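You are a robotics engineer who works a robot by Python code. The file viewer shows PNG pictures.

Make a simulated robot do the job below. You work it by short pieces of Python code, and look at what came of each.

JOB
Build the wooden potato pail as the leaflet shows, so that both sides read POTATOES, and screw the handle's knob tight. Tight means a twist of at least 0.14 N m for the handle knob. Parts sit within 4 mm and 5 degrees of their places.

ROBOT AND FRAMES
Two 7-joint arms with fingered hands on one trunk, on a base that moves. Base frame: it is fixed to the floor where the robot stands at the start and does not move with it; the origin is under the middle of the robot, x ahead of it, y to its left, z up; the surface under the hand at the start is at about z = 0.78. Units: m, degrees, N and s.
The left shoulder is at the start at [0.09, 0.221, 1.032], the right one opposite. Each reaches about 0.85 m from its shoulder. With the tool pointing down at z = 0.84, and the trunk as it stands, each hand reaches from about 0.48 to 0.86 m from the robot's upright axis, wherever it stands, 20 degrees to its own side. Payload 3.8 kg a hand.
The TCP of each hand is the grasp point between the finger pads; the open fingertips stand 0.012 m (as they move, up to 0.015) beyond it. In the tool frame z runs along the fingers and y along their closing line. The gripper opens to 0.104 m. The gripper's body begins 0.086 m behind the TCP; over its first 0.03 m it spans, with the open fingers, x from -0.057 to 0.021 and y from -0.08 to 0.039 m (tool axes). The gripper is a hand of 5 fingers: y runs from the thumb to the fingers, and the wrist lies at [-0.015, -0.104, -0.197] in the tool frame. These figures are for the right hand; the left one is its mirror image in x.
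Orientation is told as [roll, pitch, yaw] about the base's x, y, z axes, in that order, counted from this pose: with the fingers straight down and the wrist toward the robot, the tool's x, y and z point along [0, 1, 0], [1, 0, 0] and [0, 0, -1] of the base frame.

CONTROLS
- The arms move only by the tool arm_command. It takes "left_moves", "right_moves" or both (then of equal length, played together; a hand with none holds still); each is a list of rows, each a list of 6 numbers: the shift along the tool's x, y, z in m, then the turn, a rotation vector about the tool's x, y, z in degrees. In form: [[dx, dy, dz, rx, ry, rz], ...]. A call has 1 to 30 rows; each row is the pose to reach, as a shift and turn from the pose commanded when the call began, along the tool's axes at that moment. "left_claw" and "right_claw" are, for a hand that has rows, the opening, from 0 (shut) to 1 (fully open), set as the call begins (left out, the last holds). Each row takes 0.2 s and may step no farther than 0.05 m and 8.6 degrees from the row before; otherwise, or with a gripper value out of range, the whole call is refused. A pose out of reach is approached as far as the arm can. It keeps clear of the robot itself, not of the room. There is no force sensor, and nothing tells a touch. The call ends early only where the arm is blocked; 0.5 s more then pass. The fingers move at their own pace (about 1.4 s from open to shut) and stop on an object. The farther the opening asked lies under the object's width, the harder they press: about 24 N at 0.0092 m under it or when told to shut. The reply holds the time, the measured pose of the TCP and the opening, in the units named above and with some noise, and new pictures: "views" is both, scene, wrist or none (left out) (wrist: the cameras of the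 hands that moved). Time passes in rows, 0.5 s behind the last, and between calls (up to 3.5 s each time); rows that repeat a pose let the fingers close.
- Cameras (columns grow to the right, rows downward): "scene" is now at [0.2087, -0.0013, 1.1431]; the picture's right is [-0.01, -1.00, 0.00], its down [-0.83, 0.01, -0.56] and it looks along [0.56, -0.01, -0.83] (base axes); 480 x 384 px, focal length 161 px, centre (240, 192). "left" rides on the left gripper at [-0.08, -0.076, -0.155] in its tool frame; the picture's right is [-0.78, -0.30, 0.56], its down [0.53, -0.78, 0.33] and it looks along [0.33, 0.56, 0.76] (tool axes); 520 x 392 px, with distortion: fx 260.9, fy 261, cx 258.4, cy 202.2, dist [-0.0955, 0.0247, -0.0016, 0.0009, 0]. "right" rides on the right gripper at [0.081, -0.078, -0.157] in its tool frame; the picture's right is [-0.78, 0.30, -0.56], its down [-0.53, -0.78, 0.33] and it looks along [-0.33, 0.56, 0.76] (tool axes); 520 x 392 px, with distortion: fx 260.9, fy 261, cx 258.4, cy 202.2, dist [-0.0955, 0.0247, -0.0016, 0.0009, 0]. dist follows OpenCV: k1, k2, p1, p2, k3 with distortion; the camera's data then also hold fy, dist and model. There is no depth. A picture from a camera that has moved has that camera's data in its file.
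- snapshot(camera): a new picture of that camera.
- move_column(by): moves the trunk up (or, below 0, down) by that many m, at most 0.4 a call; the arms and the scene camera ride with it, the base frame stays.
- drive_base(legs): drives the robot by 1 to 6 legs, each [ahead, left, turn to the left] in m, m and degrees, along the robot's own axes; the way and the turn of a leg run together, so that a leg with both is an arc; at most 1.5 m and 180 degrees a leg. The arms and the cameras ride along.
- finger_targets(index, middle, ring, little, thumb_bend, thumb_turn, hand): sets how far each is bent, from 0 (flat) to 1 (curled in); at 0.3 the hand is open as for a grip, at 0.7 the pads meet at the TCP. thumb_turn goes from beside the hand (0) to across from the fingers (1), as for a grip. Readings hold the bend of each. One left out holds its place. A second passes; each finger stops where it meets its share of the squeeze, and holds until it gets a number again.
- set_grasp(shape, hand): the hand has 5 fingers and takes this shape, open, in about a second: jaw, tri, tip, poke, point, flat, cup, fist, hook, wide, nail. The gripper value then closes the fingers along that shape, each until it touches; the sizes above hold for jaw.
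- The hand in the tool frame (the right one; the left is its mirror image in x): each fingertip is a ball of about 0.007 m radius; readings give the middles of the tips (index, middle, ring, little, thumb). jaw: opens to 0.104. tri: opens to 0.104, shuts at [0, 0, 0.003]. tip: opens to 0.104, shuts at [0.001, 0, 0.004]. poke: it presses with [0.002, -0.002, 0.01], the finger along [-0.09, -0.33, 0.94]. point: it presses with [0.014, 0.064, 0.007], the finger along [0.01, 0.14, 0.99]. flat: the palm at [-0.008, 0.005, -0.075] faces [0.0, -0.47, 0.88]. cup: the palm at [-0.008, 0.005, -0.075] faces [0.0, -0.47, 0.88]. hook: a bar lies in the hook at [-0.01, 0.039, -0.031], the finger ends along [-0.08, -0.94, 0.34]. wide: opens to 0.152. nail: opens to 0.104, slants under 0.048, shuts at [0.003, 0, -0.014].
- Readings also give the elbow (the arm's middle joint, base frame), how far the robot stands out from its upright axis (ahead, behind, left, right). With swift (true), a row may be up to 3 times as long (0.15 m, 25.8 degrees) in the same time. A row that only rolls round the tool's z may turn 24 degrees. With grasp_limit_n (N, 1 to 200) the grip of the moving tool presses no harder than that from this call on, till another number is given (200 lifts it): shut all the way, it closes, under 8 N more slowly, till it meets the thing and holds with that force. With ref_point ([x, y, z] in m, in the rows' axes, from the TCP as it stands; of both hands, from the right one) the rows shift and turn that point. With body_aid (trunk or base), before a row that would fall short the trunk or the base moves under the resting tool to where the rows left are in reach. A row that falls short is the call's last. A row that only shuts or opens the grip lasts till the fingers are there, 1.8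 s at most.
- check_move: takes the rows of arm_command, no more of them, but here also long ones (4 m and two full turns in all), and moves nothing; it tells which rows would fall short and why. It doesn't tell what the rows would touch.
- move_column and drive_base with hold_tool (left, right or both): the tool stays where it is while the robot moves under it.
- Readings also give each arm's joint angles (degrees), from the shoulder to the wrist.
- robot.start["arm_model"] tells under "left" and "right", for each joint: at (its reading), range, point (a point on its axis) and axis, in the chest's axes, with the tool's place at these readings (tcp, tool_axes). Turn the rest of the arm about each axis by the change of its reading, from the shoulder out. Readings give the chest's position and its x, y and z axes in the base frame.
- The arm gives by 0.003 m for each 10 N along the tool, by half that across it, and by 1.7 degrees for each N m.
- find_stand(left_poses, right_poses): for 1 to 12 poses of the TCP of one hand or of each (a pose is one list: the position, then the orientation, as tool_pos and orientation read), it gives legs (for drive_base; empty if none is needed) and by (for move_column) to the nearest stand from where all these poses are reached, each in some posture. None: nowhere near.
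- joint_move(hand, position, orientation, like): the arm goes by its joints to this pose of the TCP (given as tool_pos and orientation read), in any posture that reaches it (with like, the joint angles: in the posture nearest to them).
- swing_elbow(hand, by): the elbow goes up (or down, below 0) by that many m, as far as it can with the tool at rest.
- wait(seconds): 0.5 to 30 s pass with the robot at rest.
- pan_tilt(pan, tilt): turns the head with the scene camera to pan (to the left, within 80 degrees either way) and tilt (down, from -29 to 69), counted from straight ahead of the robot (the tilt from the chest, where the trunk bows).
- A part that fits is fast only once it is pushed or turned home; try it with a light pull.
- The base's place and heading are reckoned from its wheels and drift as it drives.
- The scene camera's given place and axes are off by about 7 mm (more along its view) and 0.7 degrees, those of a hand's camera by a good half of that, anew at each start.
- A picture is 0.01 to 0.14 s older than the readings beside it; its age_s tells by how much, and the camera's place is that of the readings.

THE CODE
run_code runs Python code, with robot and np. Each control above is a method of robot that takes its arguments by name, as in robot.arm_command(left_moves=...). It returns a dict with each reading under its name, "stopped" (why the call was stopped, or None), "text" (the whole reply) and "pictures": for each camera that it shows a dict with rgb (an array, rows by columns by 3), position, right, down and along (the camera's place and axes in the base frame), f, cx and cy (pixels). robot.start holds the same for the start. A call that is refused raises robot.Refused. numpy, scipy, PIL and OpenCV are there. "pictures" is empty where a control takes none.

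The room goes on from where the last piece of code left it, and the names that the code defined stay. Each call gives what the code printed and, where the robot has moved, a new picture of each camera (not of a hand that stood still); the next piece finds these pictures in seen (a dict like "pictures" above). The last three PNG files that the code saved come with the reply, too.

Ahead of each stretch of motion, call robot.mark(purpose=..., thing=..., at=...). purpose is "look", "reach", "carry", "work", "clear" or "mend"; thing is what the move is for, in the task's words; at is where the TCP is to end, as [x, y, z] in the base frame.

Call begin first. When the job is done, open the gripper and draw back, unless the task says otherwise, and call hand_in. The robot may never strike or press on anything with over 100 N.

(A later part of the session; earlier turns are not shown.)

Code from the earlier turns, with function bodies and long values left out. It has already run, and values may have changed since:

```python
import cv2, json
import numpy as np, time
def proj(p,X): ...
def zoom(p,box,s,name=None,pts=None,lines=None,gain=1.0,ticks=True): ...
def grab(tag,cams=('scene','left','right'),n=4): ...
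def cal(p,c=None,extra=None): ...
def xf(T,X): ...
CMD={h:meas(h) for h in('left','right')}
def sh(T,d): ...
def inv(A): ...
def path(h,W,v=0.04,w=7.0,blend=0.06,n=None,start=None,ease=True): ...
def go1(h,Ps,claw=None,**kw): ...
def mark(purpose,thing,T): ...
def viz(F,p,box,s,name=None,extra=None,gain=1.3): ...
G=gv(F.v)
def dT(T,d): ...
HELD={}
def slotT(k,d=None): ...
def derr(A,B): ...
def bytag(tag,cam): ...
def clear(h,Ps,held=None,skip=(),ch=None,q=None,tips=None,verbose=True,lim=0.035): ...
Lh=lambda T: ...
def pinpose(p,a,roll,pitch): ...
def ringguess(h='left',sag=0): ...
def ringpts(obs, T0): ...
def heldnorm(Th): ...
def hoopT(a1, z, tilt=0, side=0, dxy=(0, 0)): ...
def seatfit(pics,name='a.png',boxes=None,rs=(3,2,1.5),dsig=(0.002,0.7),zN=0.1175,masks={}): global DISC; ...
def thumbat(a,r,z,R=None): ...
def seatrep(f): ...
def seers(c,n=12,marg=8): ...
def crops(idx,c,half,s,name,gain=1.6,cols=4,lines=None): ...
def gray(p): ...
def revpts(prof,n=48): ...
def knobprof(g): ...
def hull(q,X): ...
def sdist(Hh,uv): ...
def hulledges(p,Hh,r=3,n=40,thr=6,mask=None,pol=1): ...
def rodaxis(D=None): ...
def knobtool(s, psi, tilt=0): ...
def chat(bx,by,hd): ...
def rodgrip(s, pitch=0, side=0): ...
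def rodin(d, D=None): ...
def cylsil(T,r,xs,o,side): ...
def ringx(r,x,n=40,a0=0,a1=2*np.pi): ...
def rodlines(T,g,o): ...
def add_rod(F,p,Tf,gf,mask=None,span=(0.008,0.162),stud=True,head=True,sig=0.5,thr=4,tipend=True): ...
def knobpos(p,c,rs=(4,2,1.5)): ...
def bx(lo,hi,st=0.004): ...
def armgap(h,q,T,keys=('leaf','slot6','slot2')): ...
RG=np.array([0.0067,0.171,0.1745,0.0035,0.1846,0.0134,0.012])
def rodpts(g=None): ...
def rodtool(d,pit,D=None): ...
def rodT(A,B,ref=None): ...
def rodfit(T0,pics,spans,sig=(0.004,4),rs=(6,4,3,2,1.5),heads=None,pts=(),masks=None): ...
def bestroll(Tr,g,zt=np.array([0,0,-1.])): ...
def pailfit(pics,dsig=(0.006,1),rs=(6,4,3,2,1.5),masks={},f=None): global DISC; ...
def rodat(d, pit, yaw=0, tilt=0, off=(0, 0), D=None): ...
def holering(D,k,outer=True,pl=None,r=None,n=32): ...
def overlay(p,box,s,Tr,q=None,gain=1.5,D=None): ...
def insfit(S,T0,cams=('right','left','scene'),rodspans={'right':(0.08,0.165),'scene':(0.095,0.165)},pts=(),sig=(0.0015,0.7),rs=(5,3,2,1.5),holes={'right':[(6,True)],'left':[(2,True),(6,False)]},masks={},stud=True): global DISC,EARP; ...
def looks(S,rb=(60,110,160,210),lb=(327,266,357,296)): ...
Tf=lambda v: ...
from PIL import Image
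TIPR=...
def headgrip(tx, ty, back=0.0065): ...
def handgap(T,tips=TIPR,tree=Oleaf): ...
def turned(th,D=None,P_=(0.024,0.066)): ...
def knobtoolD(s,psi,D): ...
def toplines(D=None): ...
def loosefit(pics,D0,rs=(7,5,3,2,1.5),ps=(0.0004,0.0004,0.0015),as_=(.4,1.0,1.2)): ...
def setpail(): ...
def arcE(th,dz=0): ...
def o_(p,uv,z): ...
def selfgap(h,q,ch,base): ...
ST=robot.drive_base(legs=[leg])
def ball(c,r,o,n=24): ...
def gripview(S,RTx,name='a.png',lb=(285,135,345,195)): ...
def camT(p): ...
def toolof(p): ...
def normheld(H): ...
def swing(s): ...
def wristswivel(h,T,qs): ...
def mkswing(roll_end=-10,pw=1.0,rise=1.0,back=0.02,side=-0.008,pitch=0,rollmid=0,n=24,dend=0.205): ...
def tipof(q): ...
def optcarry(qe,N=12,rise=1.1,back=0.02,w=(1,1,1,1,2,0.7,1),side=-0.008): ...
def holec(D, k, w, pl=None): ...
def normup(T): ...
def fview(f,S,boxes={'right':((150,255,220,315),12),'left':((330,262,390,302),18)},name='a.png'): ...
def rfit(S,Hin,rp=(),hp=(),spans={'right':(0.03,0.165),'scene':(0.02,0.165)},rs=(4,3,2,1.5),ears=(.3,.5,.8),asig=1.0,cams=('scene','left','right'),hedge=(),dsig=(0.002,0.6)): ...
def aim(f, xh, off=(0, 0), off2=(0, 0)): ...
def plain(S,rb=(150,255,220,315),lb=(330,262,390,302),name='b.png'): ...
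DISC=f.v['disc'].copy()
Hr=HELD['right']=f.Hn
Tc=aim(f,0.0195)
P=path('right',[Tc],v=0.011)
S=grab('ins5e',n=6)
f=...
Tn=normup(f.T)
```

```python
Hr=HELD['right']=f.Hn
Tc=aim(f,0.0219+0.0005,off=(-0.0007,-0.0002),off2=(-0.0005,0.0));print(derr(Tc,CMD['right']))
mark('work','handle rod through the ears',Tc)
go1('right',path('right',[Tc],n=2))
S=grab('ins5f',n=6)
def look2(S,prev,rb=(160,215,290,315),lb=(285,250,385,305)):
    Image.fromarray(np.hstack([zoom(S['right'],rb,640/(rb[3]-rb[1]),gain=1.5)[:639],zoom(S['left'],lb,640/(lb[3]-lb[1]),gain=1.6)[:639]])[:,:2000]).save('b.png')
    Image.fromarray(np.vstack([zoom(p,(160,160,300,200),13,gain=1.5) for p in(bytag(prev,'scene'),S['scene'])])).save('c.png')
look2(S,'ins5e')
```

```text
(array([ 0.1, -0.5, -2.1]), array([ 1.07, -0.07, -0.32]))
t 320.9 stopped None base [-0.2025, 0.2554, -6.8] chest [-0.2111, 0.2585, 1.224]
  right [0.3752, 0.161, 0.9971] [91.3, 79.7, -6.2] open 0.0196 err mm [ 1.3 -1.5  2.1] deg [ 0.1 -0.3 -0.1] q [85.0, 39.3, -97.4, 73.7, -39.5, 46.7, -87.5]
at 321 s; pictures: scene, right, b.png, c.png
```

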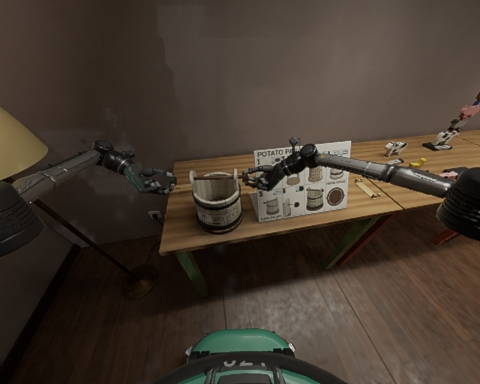

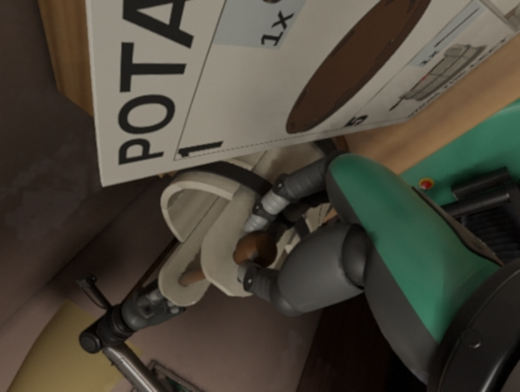

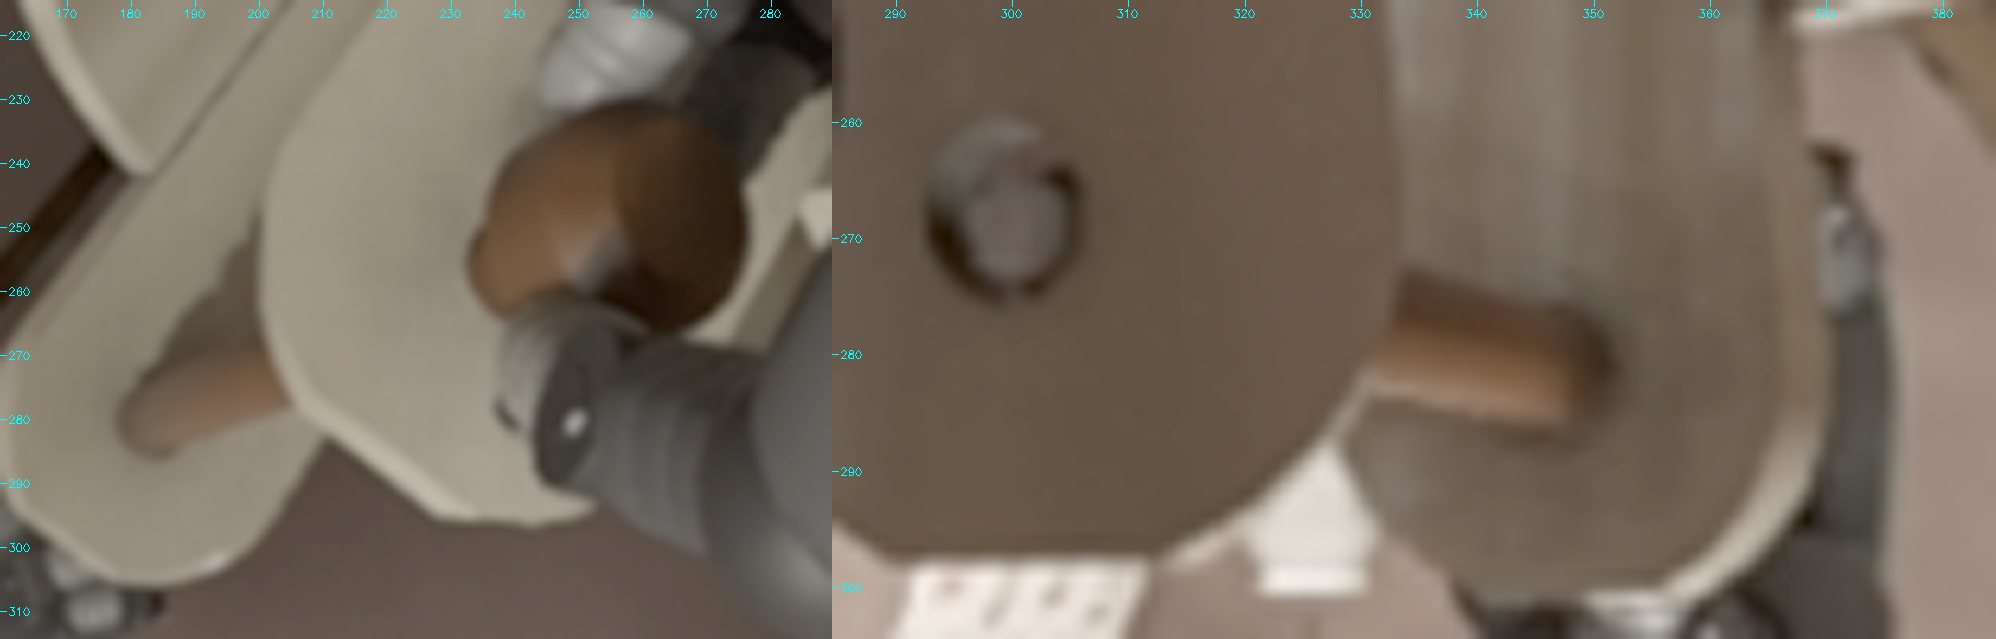

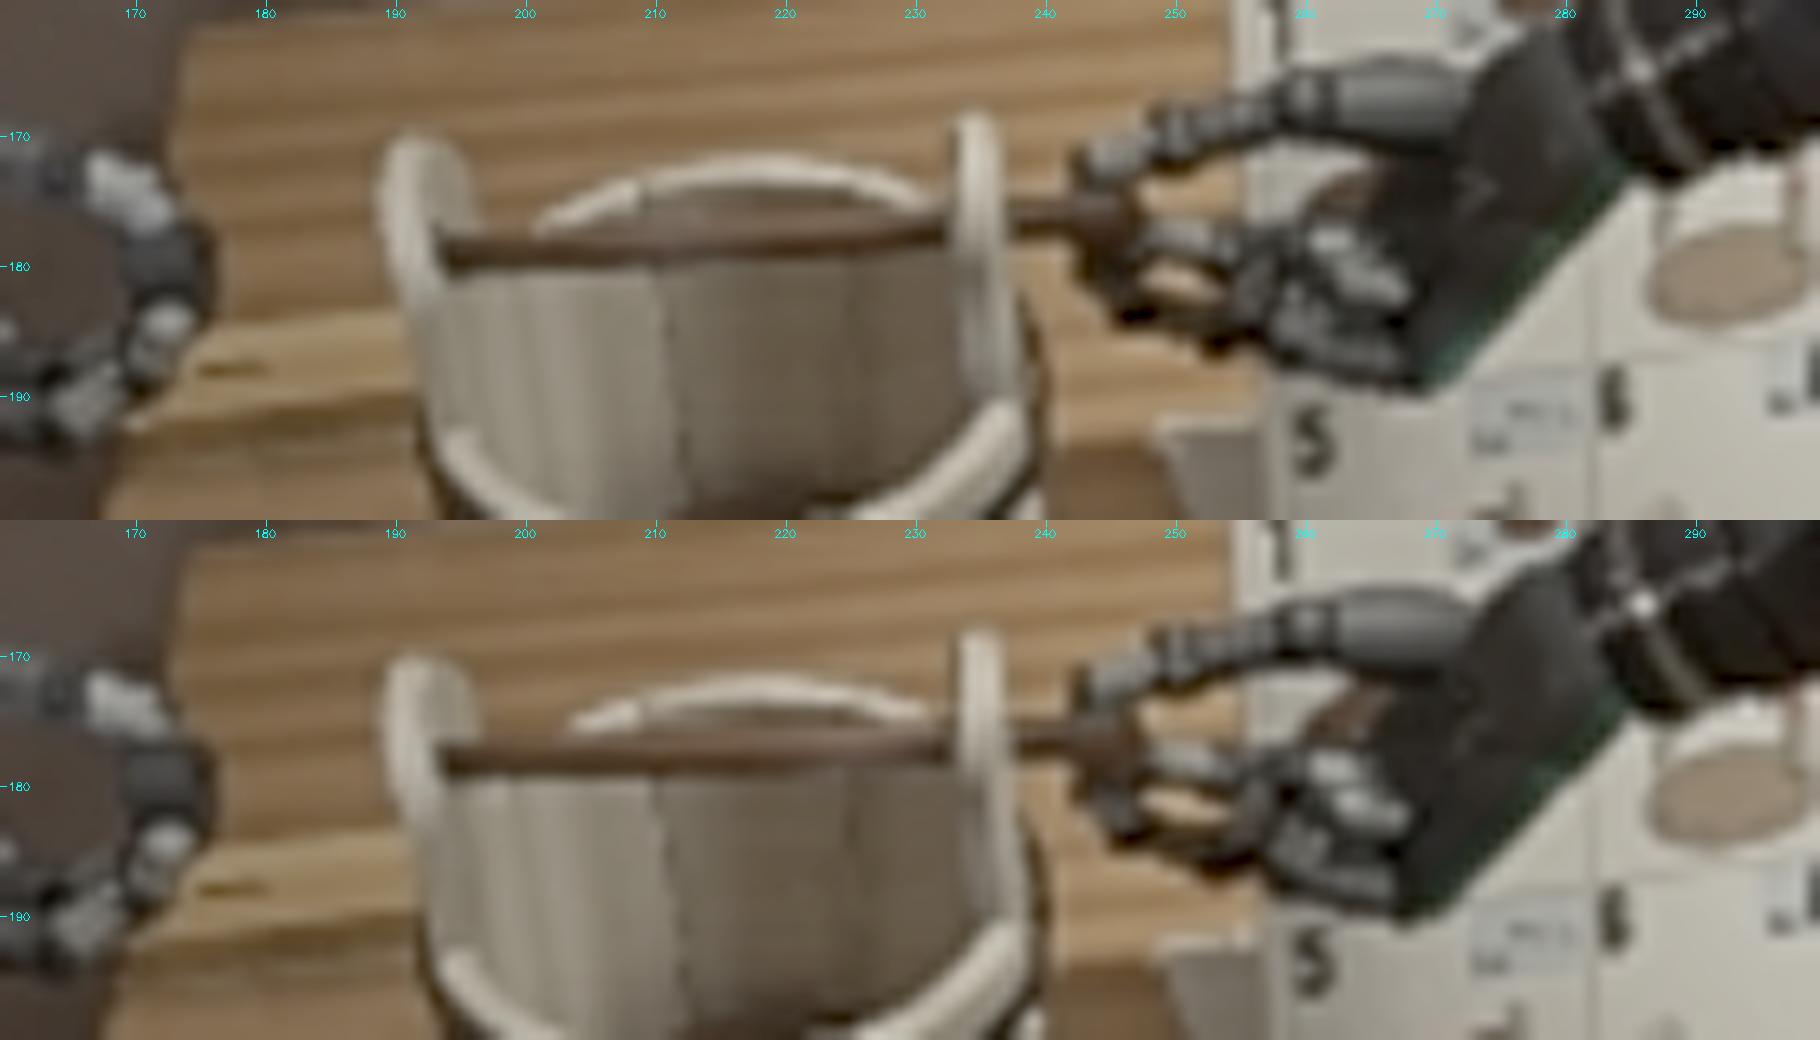

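```python
u_=rodaxis()[1]
Tc=sh(CMD['right'],u_*0.0145+[-0.0003,0,-0.0003])
mark('work','handle rod home',Tc)
go1('right',path('right',[Tc],n=4))
S=grab('ins5g',n=6)
look2(S,'ins5f',lb=(275,250,375,305))
print(ST['right_fingertips'])
```

```text
t 322.1 stopped None base [-0.2025, 0.2553, -6.8] chest [-0.2116, 0.2583, 1.2241]
  right [0.3746, 0.1757, 0.9934] [92.0, 79.8, -5.5] open 0.0201 err mm [ 0.1 -1.2 -1.3] deg [ 0.2 -0.3 -0. ] q [84.8, 37.8, -97.6, 73.8, -40.0, 45.3, -86.5]
[[0.0091, 0.0157, 0.0029], [-0.0092, 0.0174, 0.0032], [-0.0251, -0.005, -0.0662], [-0.0367, -0.0053, -0.072], [0.0003, -0.0183, 0.0033]]
at 322 s; pictures: scene, right, b.png, c.png
```

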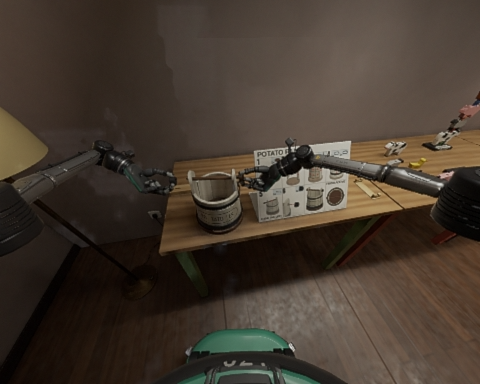

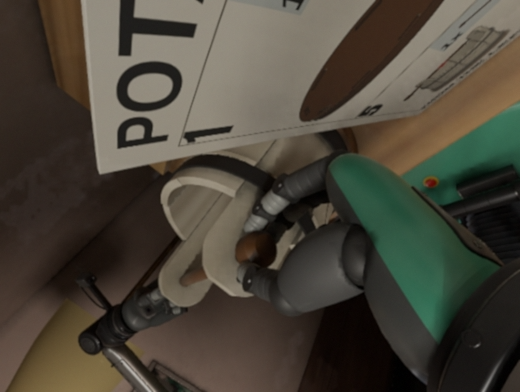

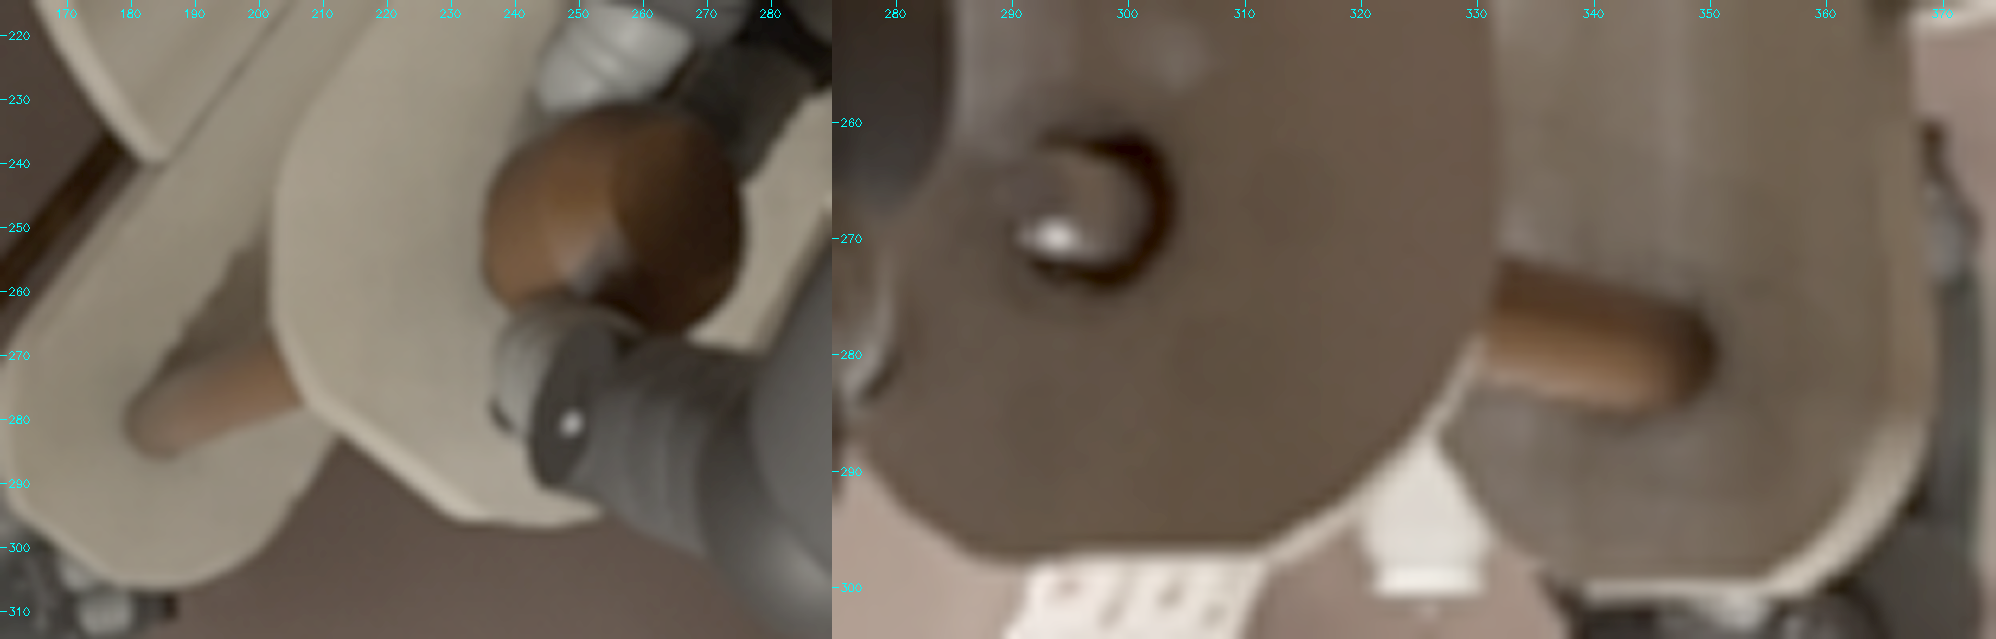

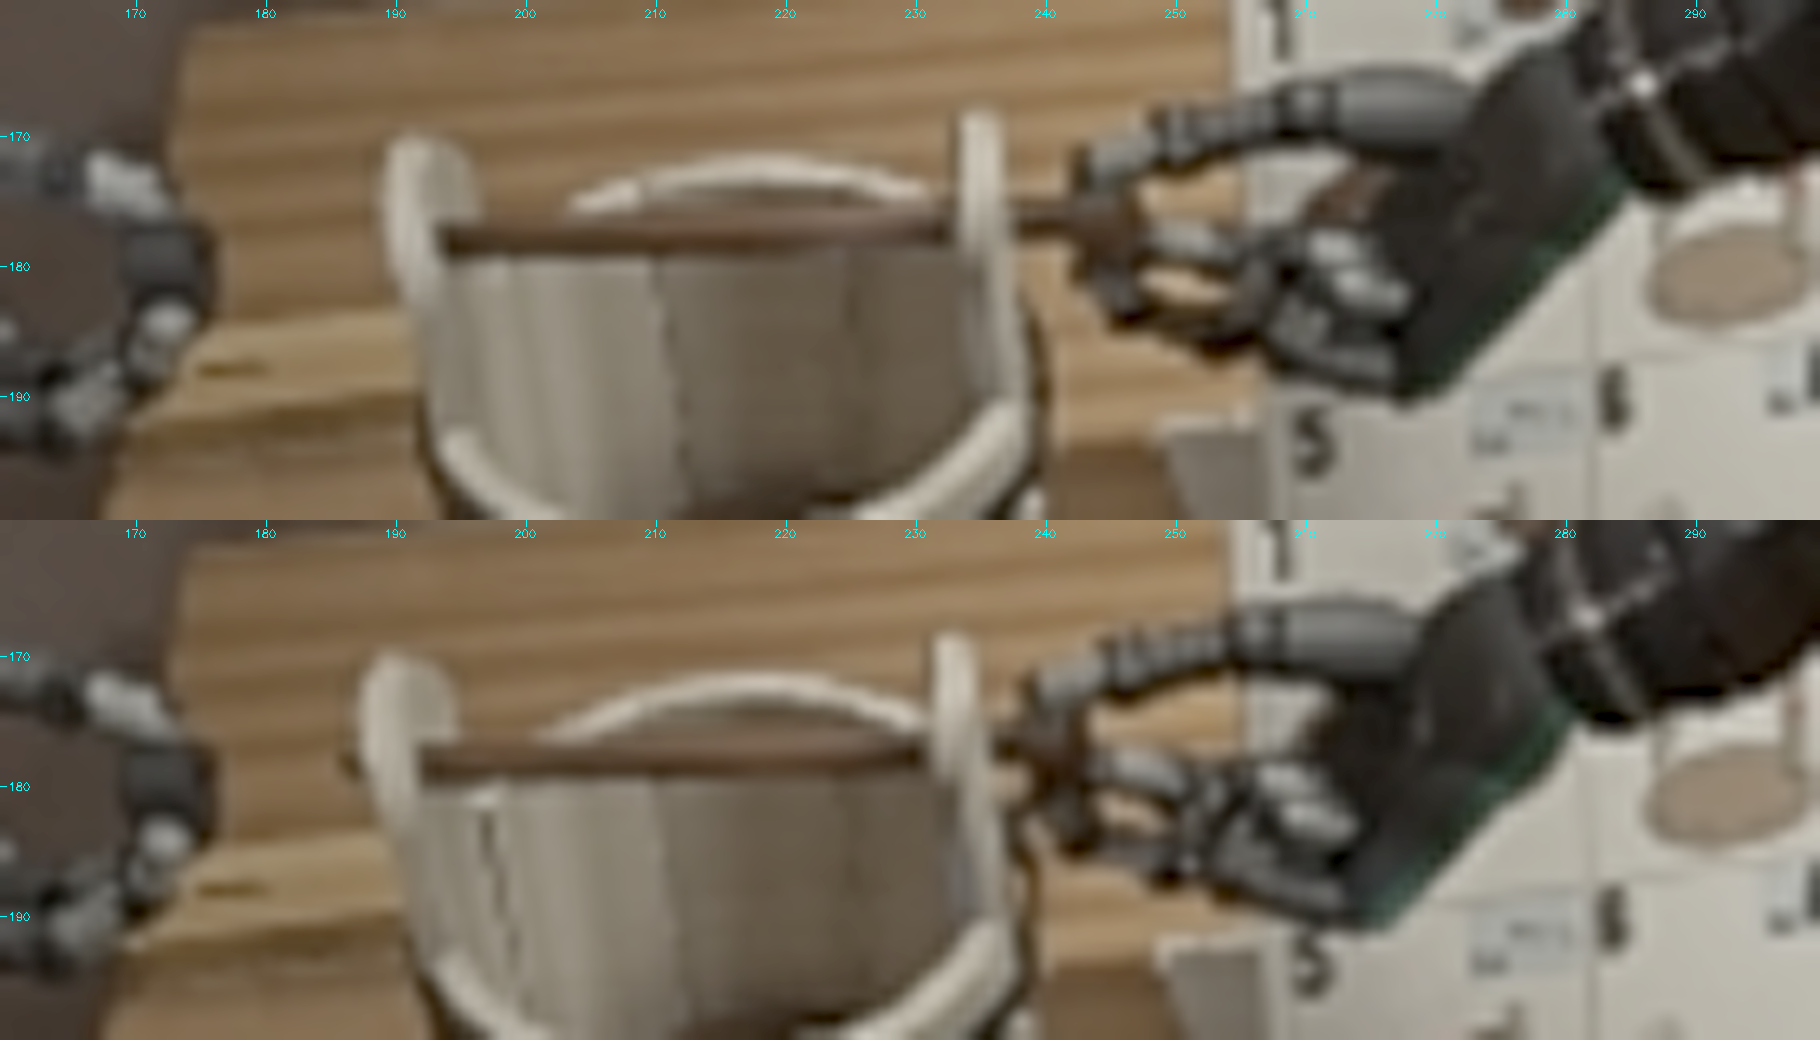

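```python
tags=['preIns5','ins5c','ins5d','ins5e','ins5f','ins5g']
ims=[zoom(bytag(t,'right'),(225,215,290,295),5,gain=1.7).copy() for t in tags]
for im,t in zip(ims,tags):cv2.putText(im,t,(10,390),0,0.6,(255,255,0),1)
Image.fromarray(np.hstack(ims)).save('a.png')
def shift(a,b,box):
    x0,y0,x1,y1=box;g=lambda p:cv2.GaussianBlur(cv2.resize(cv2.cvtColor(p['rgb'].astype(np.uint8),cv2.COLOR_RGB2GRAY).astype(np.float32),None,fx=8,fy=8,interpolation=cv2.INTER_CUBIC),(0,0),4)
    A,B=[cv2.Laplacian(cv2.GaussianBlur(np.log(g(p)+20),(0,0),5),cv2.CV_32F) for p in(a,b)]
    r=cv2.matchTemplate(B[(y0-3)*8:(y1+3)*8,(x0-3)*8:(x1+3)*8],A[y0*8:y1*8,x0*8:x1*8],cv2.TM_CCOEFF_NORMED);_,m,_,l=cv2.minMaxLoc(r);return (l[0]/8-3,l[1]/8-3,round(m,2))
ref=bytag('ins5e','right')
for t in tags:print(t,'thumb',shift(ref,bytag(t,'right'),(243,272,256,288)),'index',shift(ref,bytag(t,'right'),(252,200,268,226)),'headface',shift(ref,bytag(t,'right'),(252,236,270,260)),'palm',shift(ref,bytag(t,'right'),(345,225,370,260)))
q=cal(S['right']);T=toolof(S['right']);c=xf(T,[0,0,0.003]);print([np.round(proj(q,c+np.array(d)*0.001)-proj(q,c),2) for d in([1,0,0],[0,1,0],[0,0,1])])
f=rfit(S,Hr,asig=0.6,ears=(.6,3.0,1.5),rs=(9,6,4,3,2,1.5),rp=[('left',RG[4],(292.6,266.4),0.6)],hp=[('left',6,1,(344.7,280.2),0.5),('right',2,1,(184.2,280.8),0.5),('left',2,0,(297.4,267.5),0.4)],spans={'right':(0.10,0.15),'scene':(0.04,0.15),'left':(0.04,0.075)},dsig=(0.003,0.8))
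fview(f,S,boxes={'right':((165,225,285,305),8),'left':((283,255,367,305),12)},name='b.png')
Image.fromarray(viz(f,S['scene'],(180,160,320,240),11)).save('c.png')
print({k:np.round(f.H[k],4) for k in f.H},[np.round(np.r_[f.v['pl%d'%k][:3]*1e3,np.degrees(f.v['pl%d'%k][3:])],1) for k in(6,2)])
```

```text
preIns5 thumb (-1.0, -0.75, 0.91) index (-1.0, -0.75, 0.91) headface (-0.75, -1.25, 0.71) palm (-0.125, 0.25, 0.86)
ins5c thumb (-1.0, -1.0, 0.93) index (-0.5, -0.875, 0.94) headface (-0.625, -1.5, 0.79) palm (-0.125, 0.25, 0.85)
ins5d thumb (-1.25, -0.75, 0.95) index (0.25, -0.375, 0.92) headface (-0.5, -1.125, 0.79) palm (0.0, 0.125, 0.85)
ins5e thumb (0.0, 0.0, 1.0) index (0.0, 0.0, 1.0) headface (0.0, 0.0, 1.0) palm (0.0, 0.0, 1.0)
ins5f thumb (-0.375, -0.25, 0.98) index (0.0, 0.0, 0.99) headface (-0.25, -0.125, 0.89) palm (0.0, 0.125, 0.97)
ins5g thumb (-1.0, 0.0, 0.99) index (0.0, 0.25, 0.96) headface (-0.625, 0.25, 0.82) palm (0.125, 0.0, 0.97)
[array([-1.07, -0.83]), array([-0.63,  0.36]), array([-0.61,  1.07])]
disc [ 0.3818  0.2732  0.8041 -3.6524] rms 0.65 rod in hand [ 0.8 -0.4  0.5] [-0.06  0.06] ear leans [np.float64(-2.7), np.float64(0.9)]
holes (mid) in rod frame [along, toward robot, up] mm: {6: [13.9, 0.7, -0.4], 2: [170.1, 1.0, -1.2]}
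{6: array([0.3766, 0.2013, 0.9935]), 2: array([0.3876, 0.3571, 0.9938])} [array([-0. , -0. ,  0.3,  0.2, -2.7,  0.3]), array([ 0. ,  0. , -0.2,  0.1,  0.9,  0.7])]
at 322 s; pictures: a.png, b.png, c.png
```

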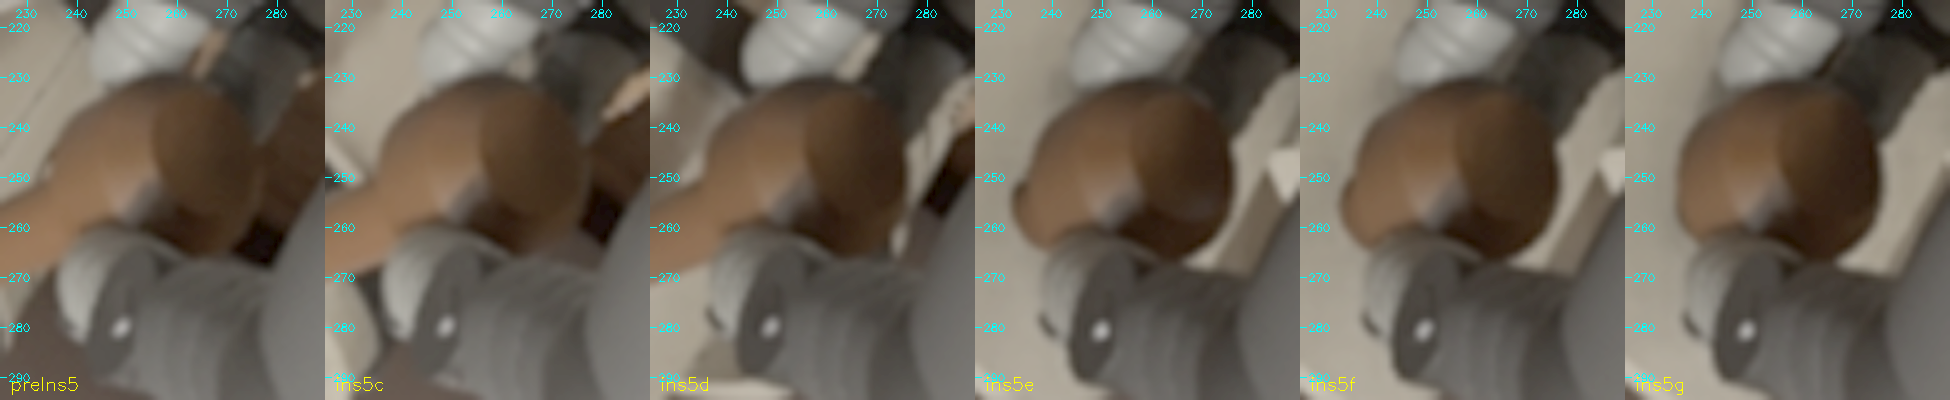

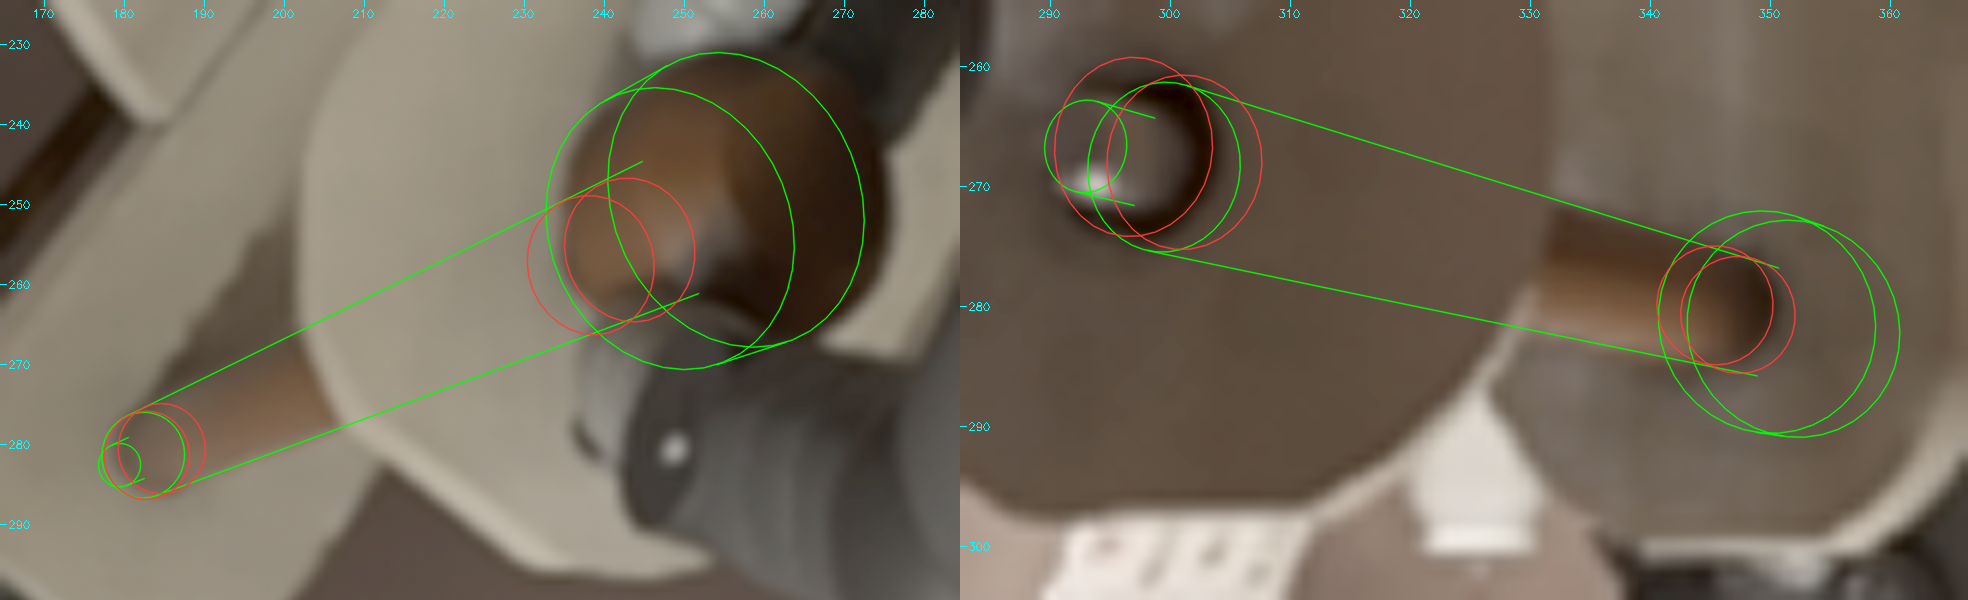

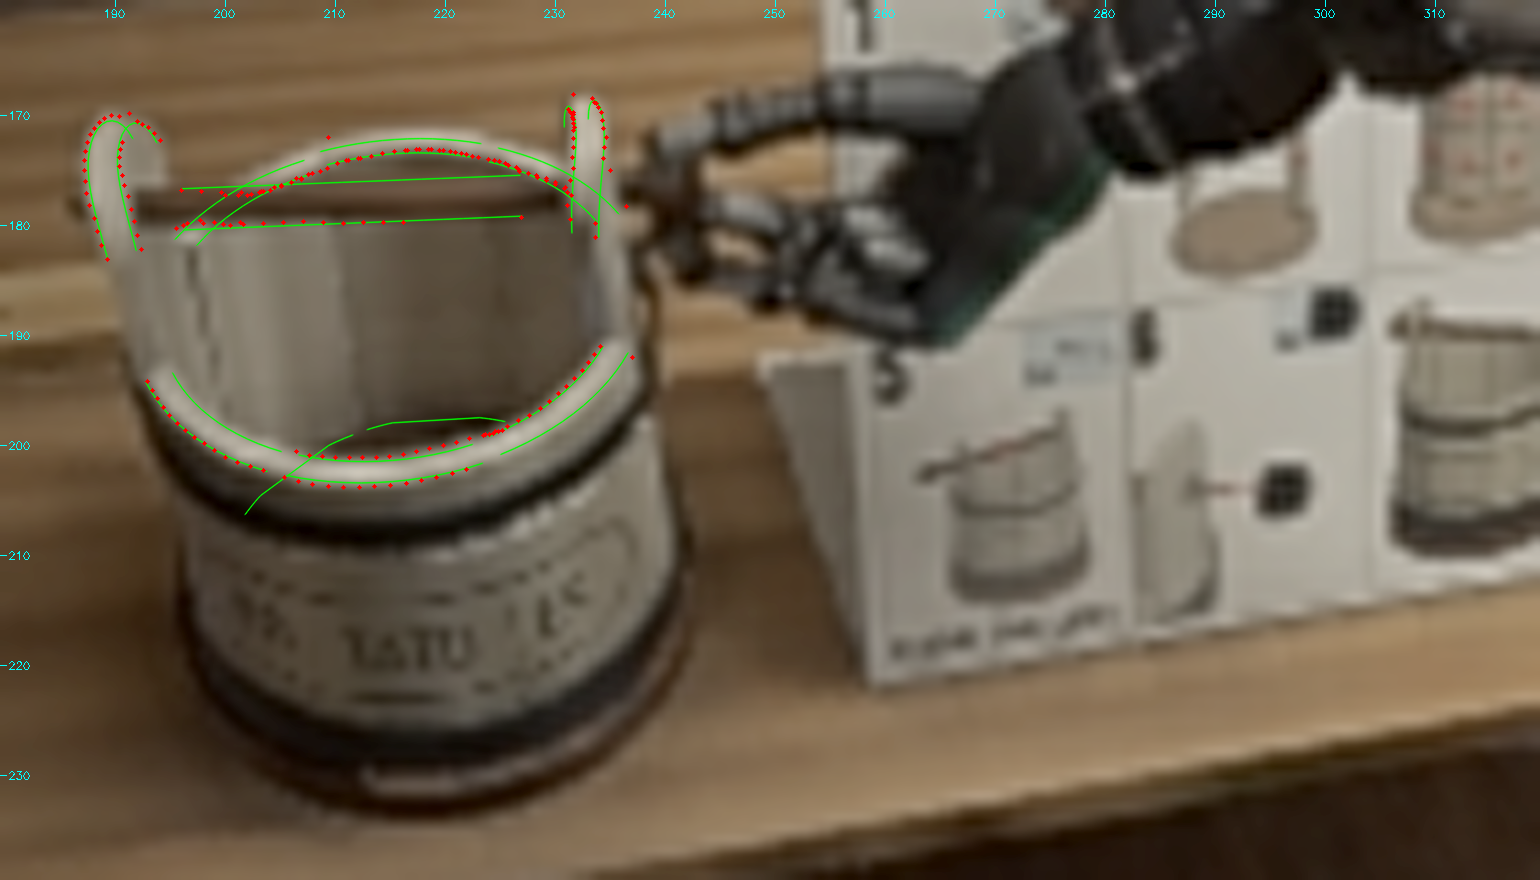

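```python
mark('work','handle rod home',CMD['right'])
go1('right',[CMD['right']]*3,claw=0.29)
S=grab('ins5h',n=6)
look2(S,'ins5g',lb=(275,250,375,305))
print(ST['right_fingertips'])
```

```text
t 324.0 stopped None base [-0.2025, 0.2553, -6.8] chest [-0.2113, 0.2585, 1.2241]
  right [0.375, 0.1764, 0.9937] [91.9, 79.8, -5.5] open 0.0309 err mm [ 0.5 -0.5 -1. ] deg [ 0.2 -0.3  0.1] q [84.7, 37.8, -97.6, 73.9, -40.0, 45.3, -86.5]
[[0.0083, 0.022, 0.0038], [-0.0093, 0.0215, 0.0041], [-0.0254, -0.0061, -0.0572], [-0.0358, -0.0088, -0.0635], [-0.0001, -0.0246, 0.0031]]
at 324 s; pictures: scene, right, b.png, c.png
```

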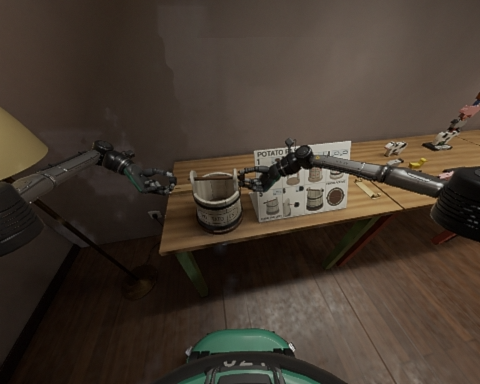

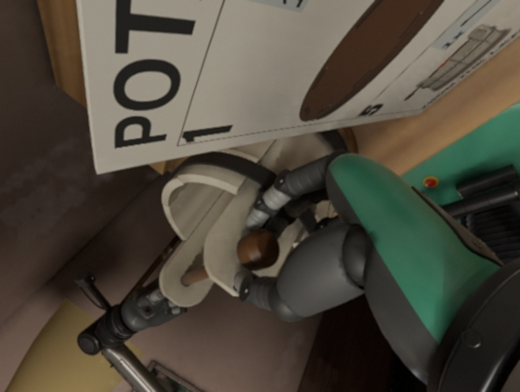

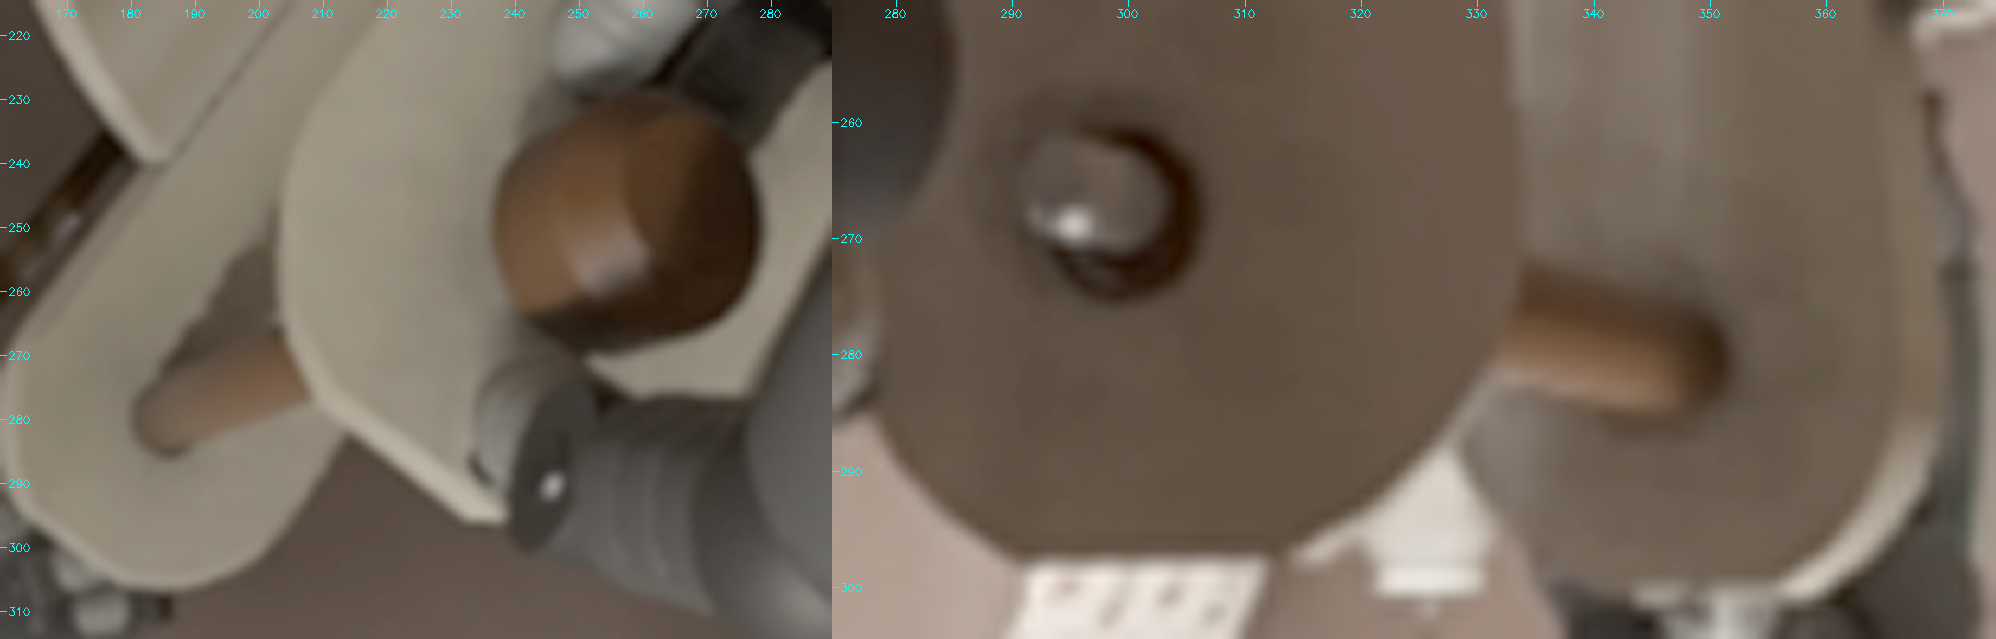

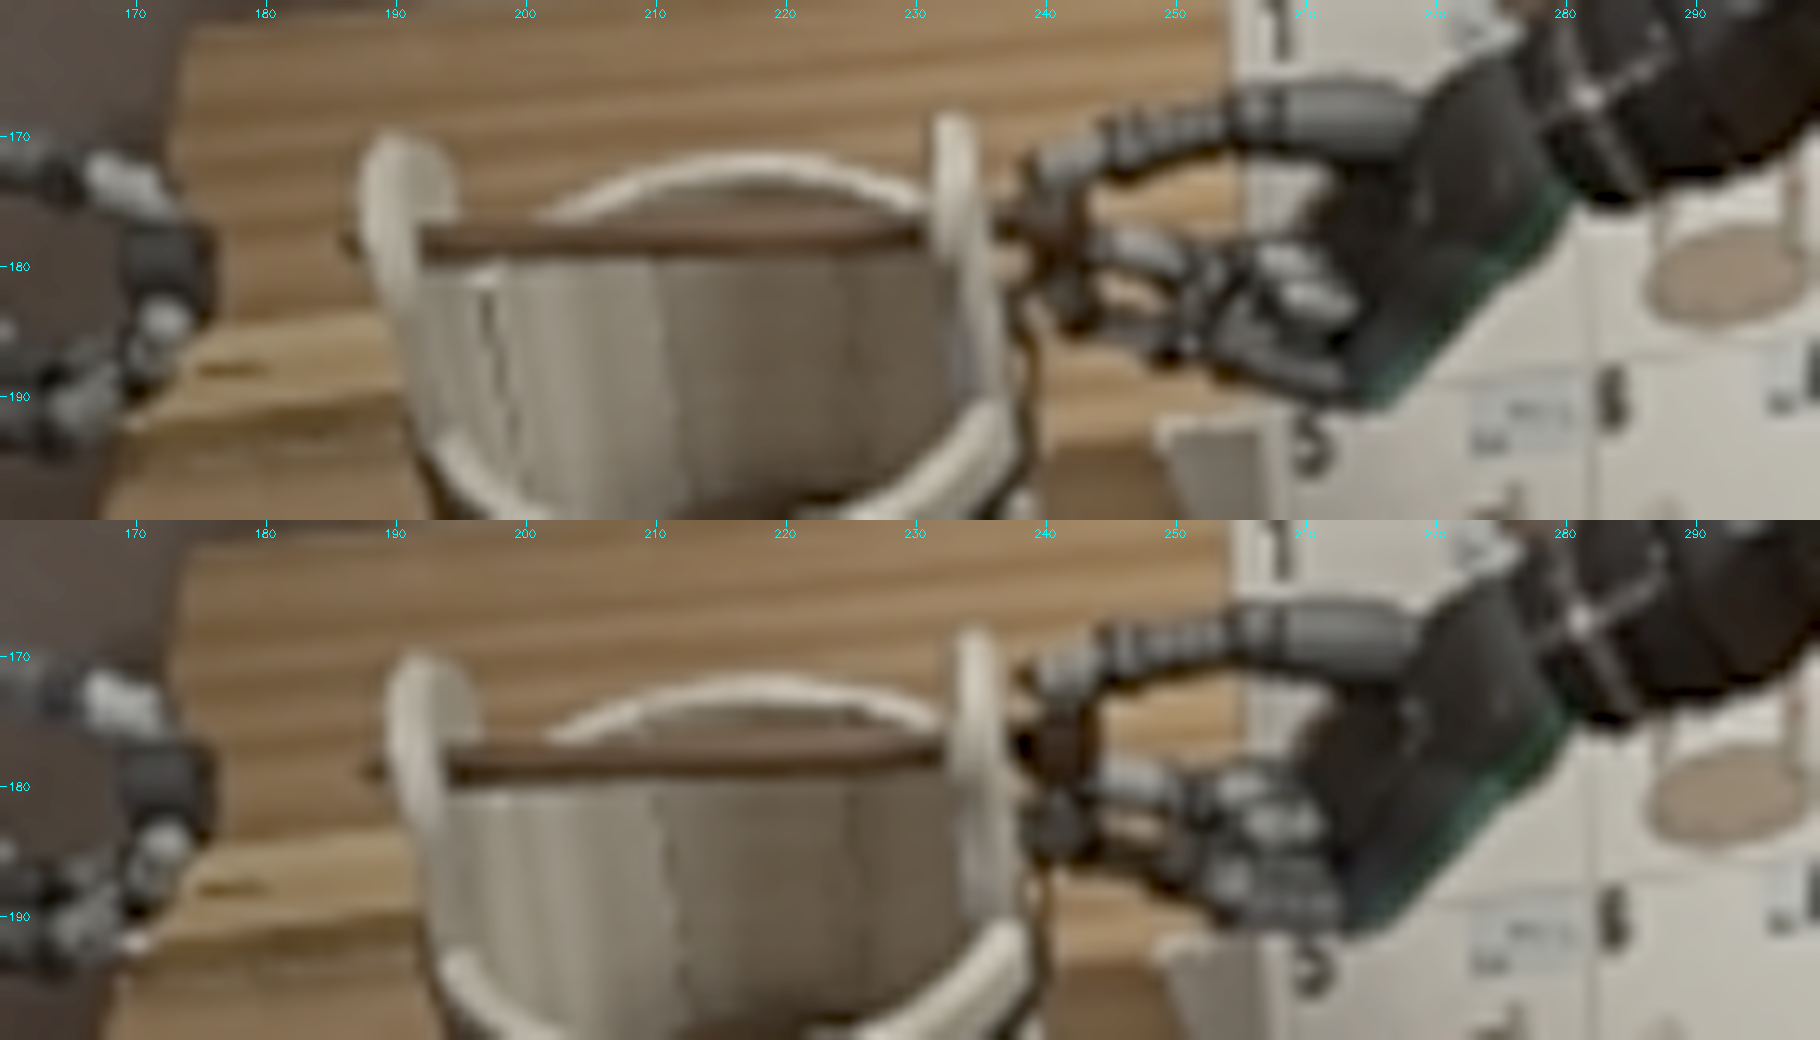

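```python
Hloose=dT(Hr,np.r_[-0.004,0,0,0,0,0])
f=rfit(S,Hloose,asig=0.8,ears=(.6,3.0,1.5),rs=(7,5,4,3,2,1.5),rp=[('left',RG[4],(294.8,265.4),0.6)],hp=[('left',6,1,(346.0,280.6),0.5),('right',2,1,(185.6,280.5),0.5),('left',2,0,(299.5,267.8),0.4)],spans={'right':(0.10,0.15),'scene':(0.04,0.15),'left':(0.04,0.075)},dsig=(0.003,0.8))
fview(f,S,boxes={'right':((165,225,285,305),8),'left':((283,255,367,305),12)},name='b.png')
print({k:np.round(f.H[k],4) for k in f.H},[np.round(np.r_[f.v['pl%d'%k][:3]*1e3,np.degrees(f.v['pl%d'%k][3:])],1) for k in range(8)])
E6=dT(slotT(6,f.v['disc']),f.v['pl6']);tw=xf(inv(E6),xf(toolof(S['right']),np.array(ST['right_fingertips'])[[0,1,4]]))
print('tip centre to ear face mm',np.round((np.hypot(tw[:,0]+G['Rs'],tw[:,1])-(G['Ro']-G['k']*tw[:,2]))*1e3,1))
Image.fromarray(np.hstack([zoom(bytag(t,'scene'),(222,160,254,215),15,gain=1.6) for t in('ins5c','ins5f','ins5g','ins5h')])).save('c.png')
Image.fromarray(np.hstack([zoom(bytag(t,'right'),(150,130,300,310),6,gain=1.5) for t in('ins5g','ins5h')])).save('a.png')
```

```text
disc [ 0.3815  0.2711  0.8039 -3.7466] rms 0.65 rod in hand [ 0.6 -0.5  0.8] [ 0.16 -0.07] ear leans [np.float64(-2.0), np.float64(-0.0)]
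holes (mid) in rod frame [along, toward robot, up] mm: {6: [12.8, 0.1, 0.1], 2: [168.1, 1.3, -0.3]}
{6: array([0.3767, 0.1969, 0.9936]), 2: array([0.3872, 0.3519, 0.9934])} [array([-0.1, -0. ,  1. ,  0.1,  0. ,  0.1]), array([-0.1,  0. ,  1.1,  0. , -0.5, -0.2]), array([ 0. , -0. , -0.2,  0.1, -0. ,  0.3]), array([ 0. , -0. ,  1.6,  0. ,  0. ,  0. ]), array([-0.1, -0. ,  1.9,  0. , -0.6,  0.1]), array([-0.1,  0. ,  1.8, -0. , -0.5, -0.2]), array([-0. ,  0. ,  0.4, -0. , -2. ,  0.3]), array([ 0. ,  0. ,  1.9,  0. ,  0.2, -0.1])]
tip centre to ear face mm [12.8 10.5 15.7]
at 324 s; pictures: b.png, c.png, a.png
```

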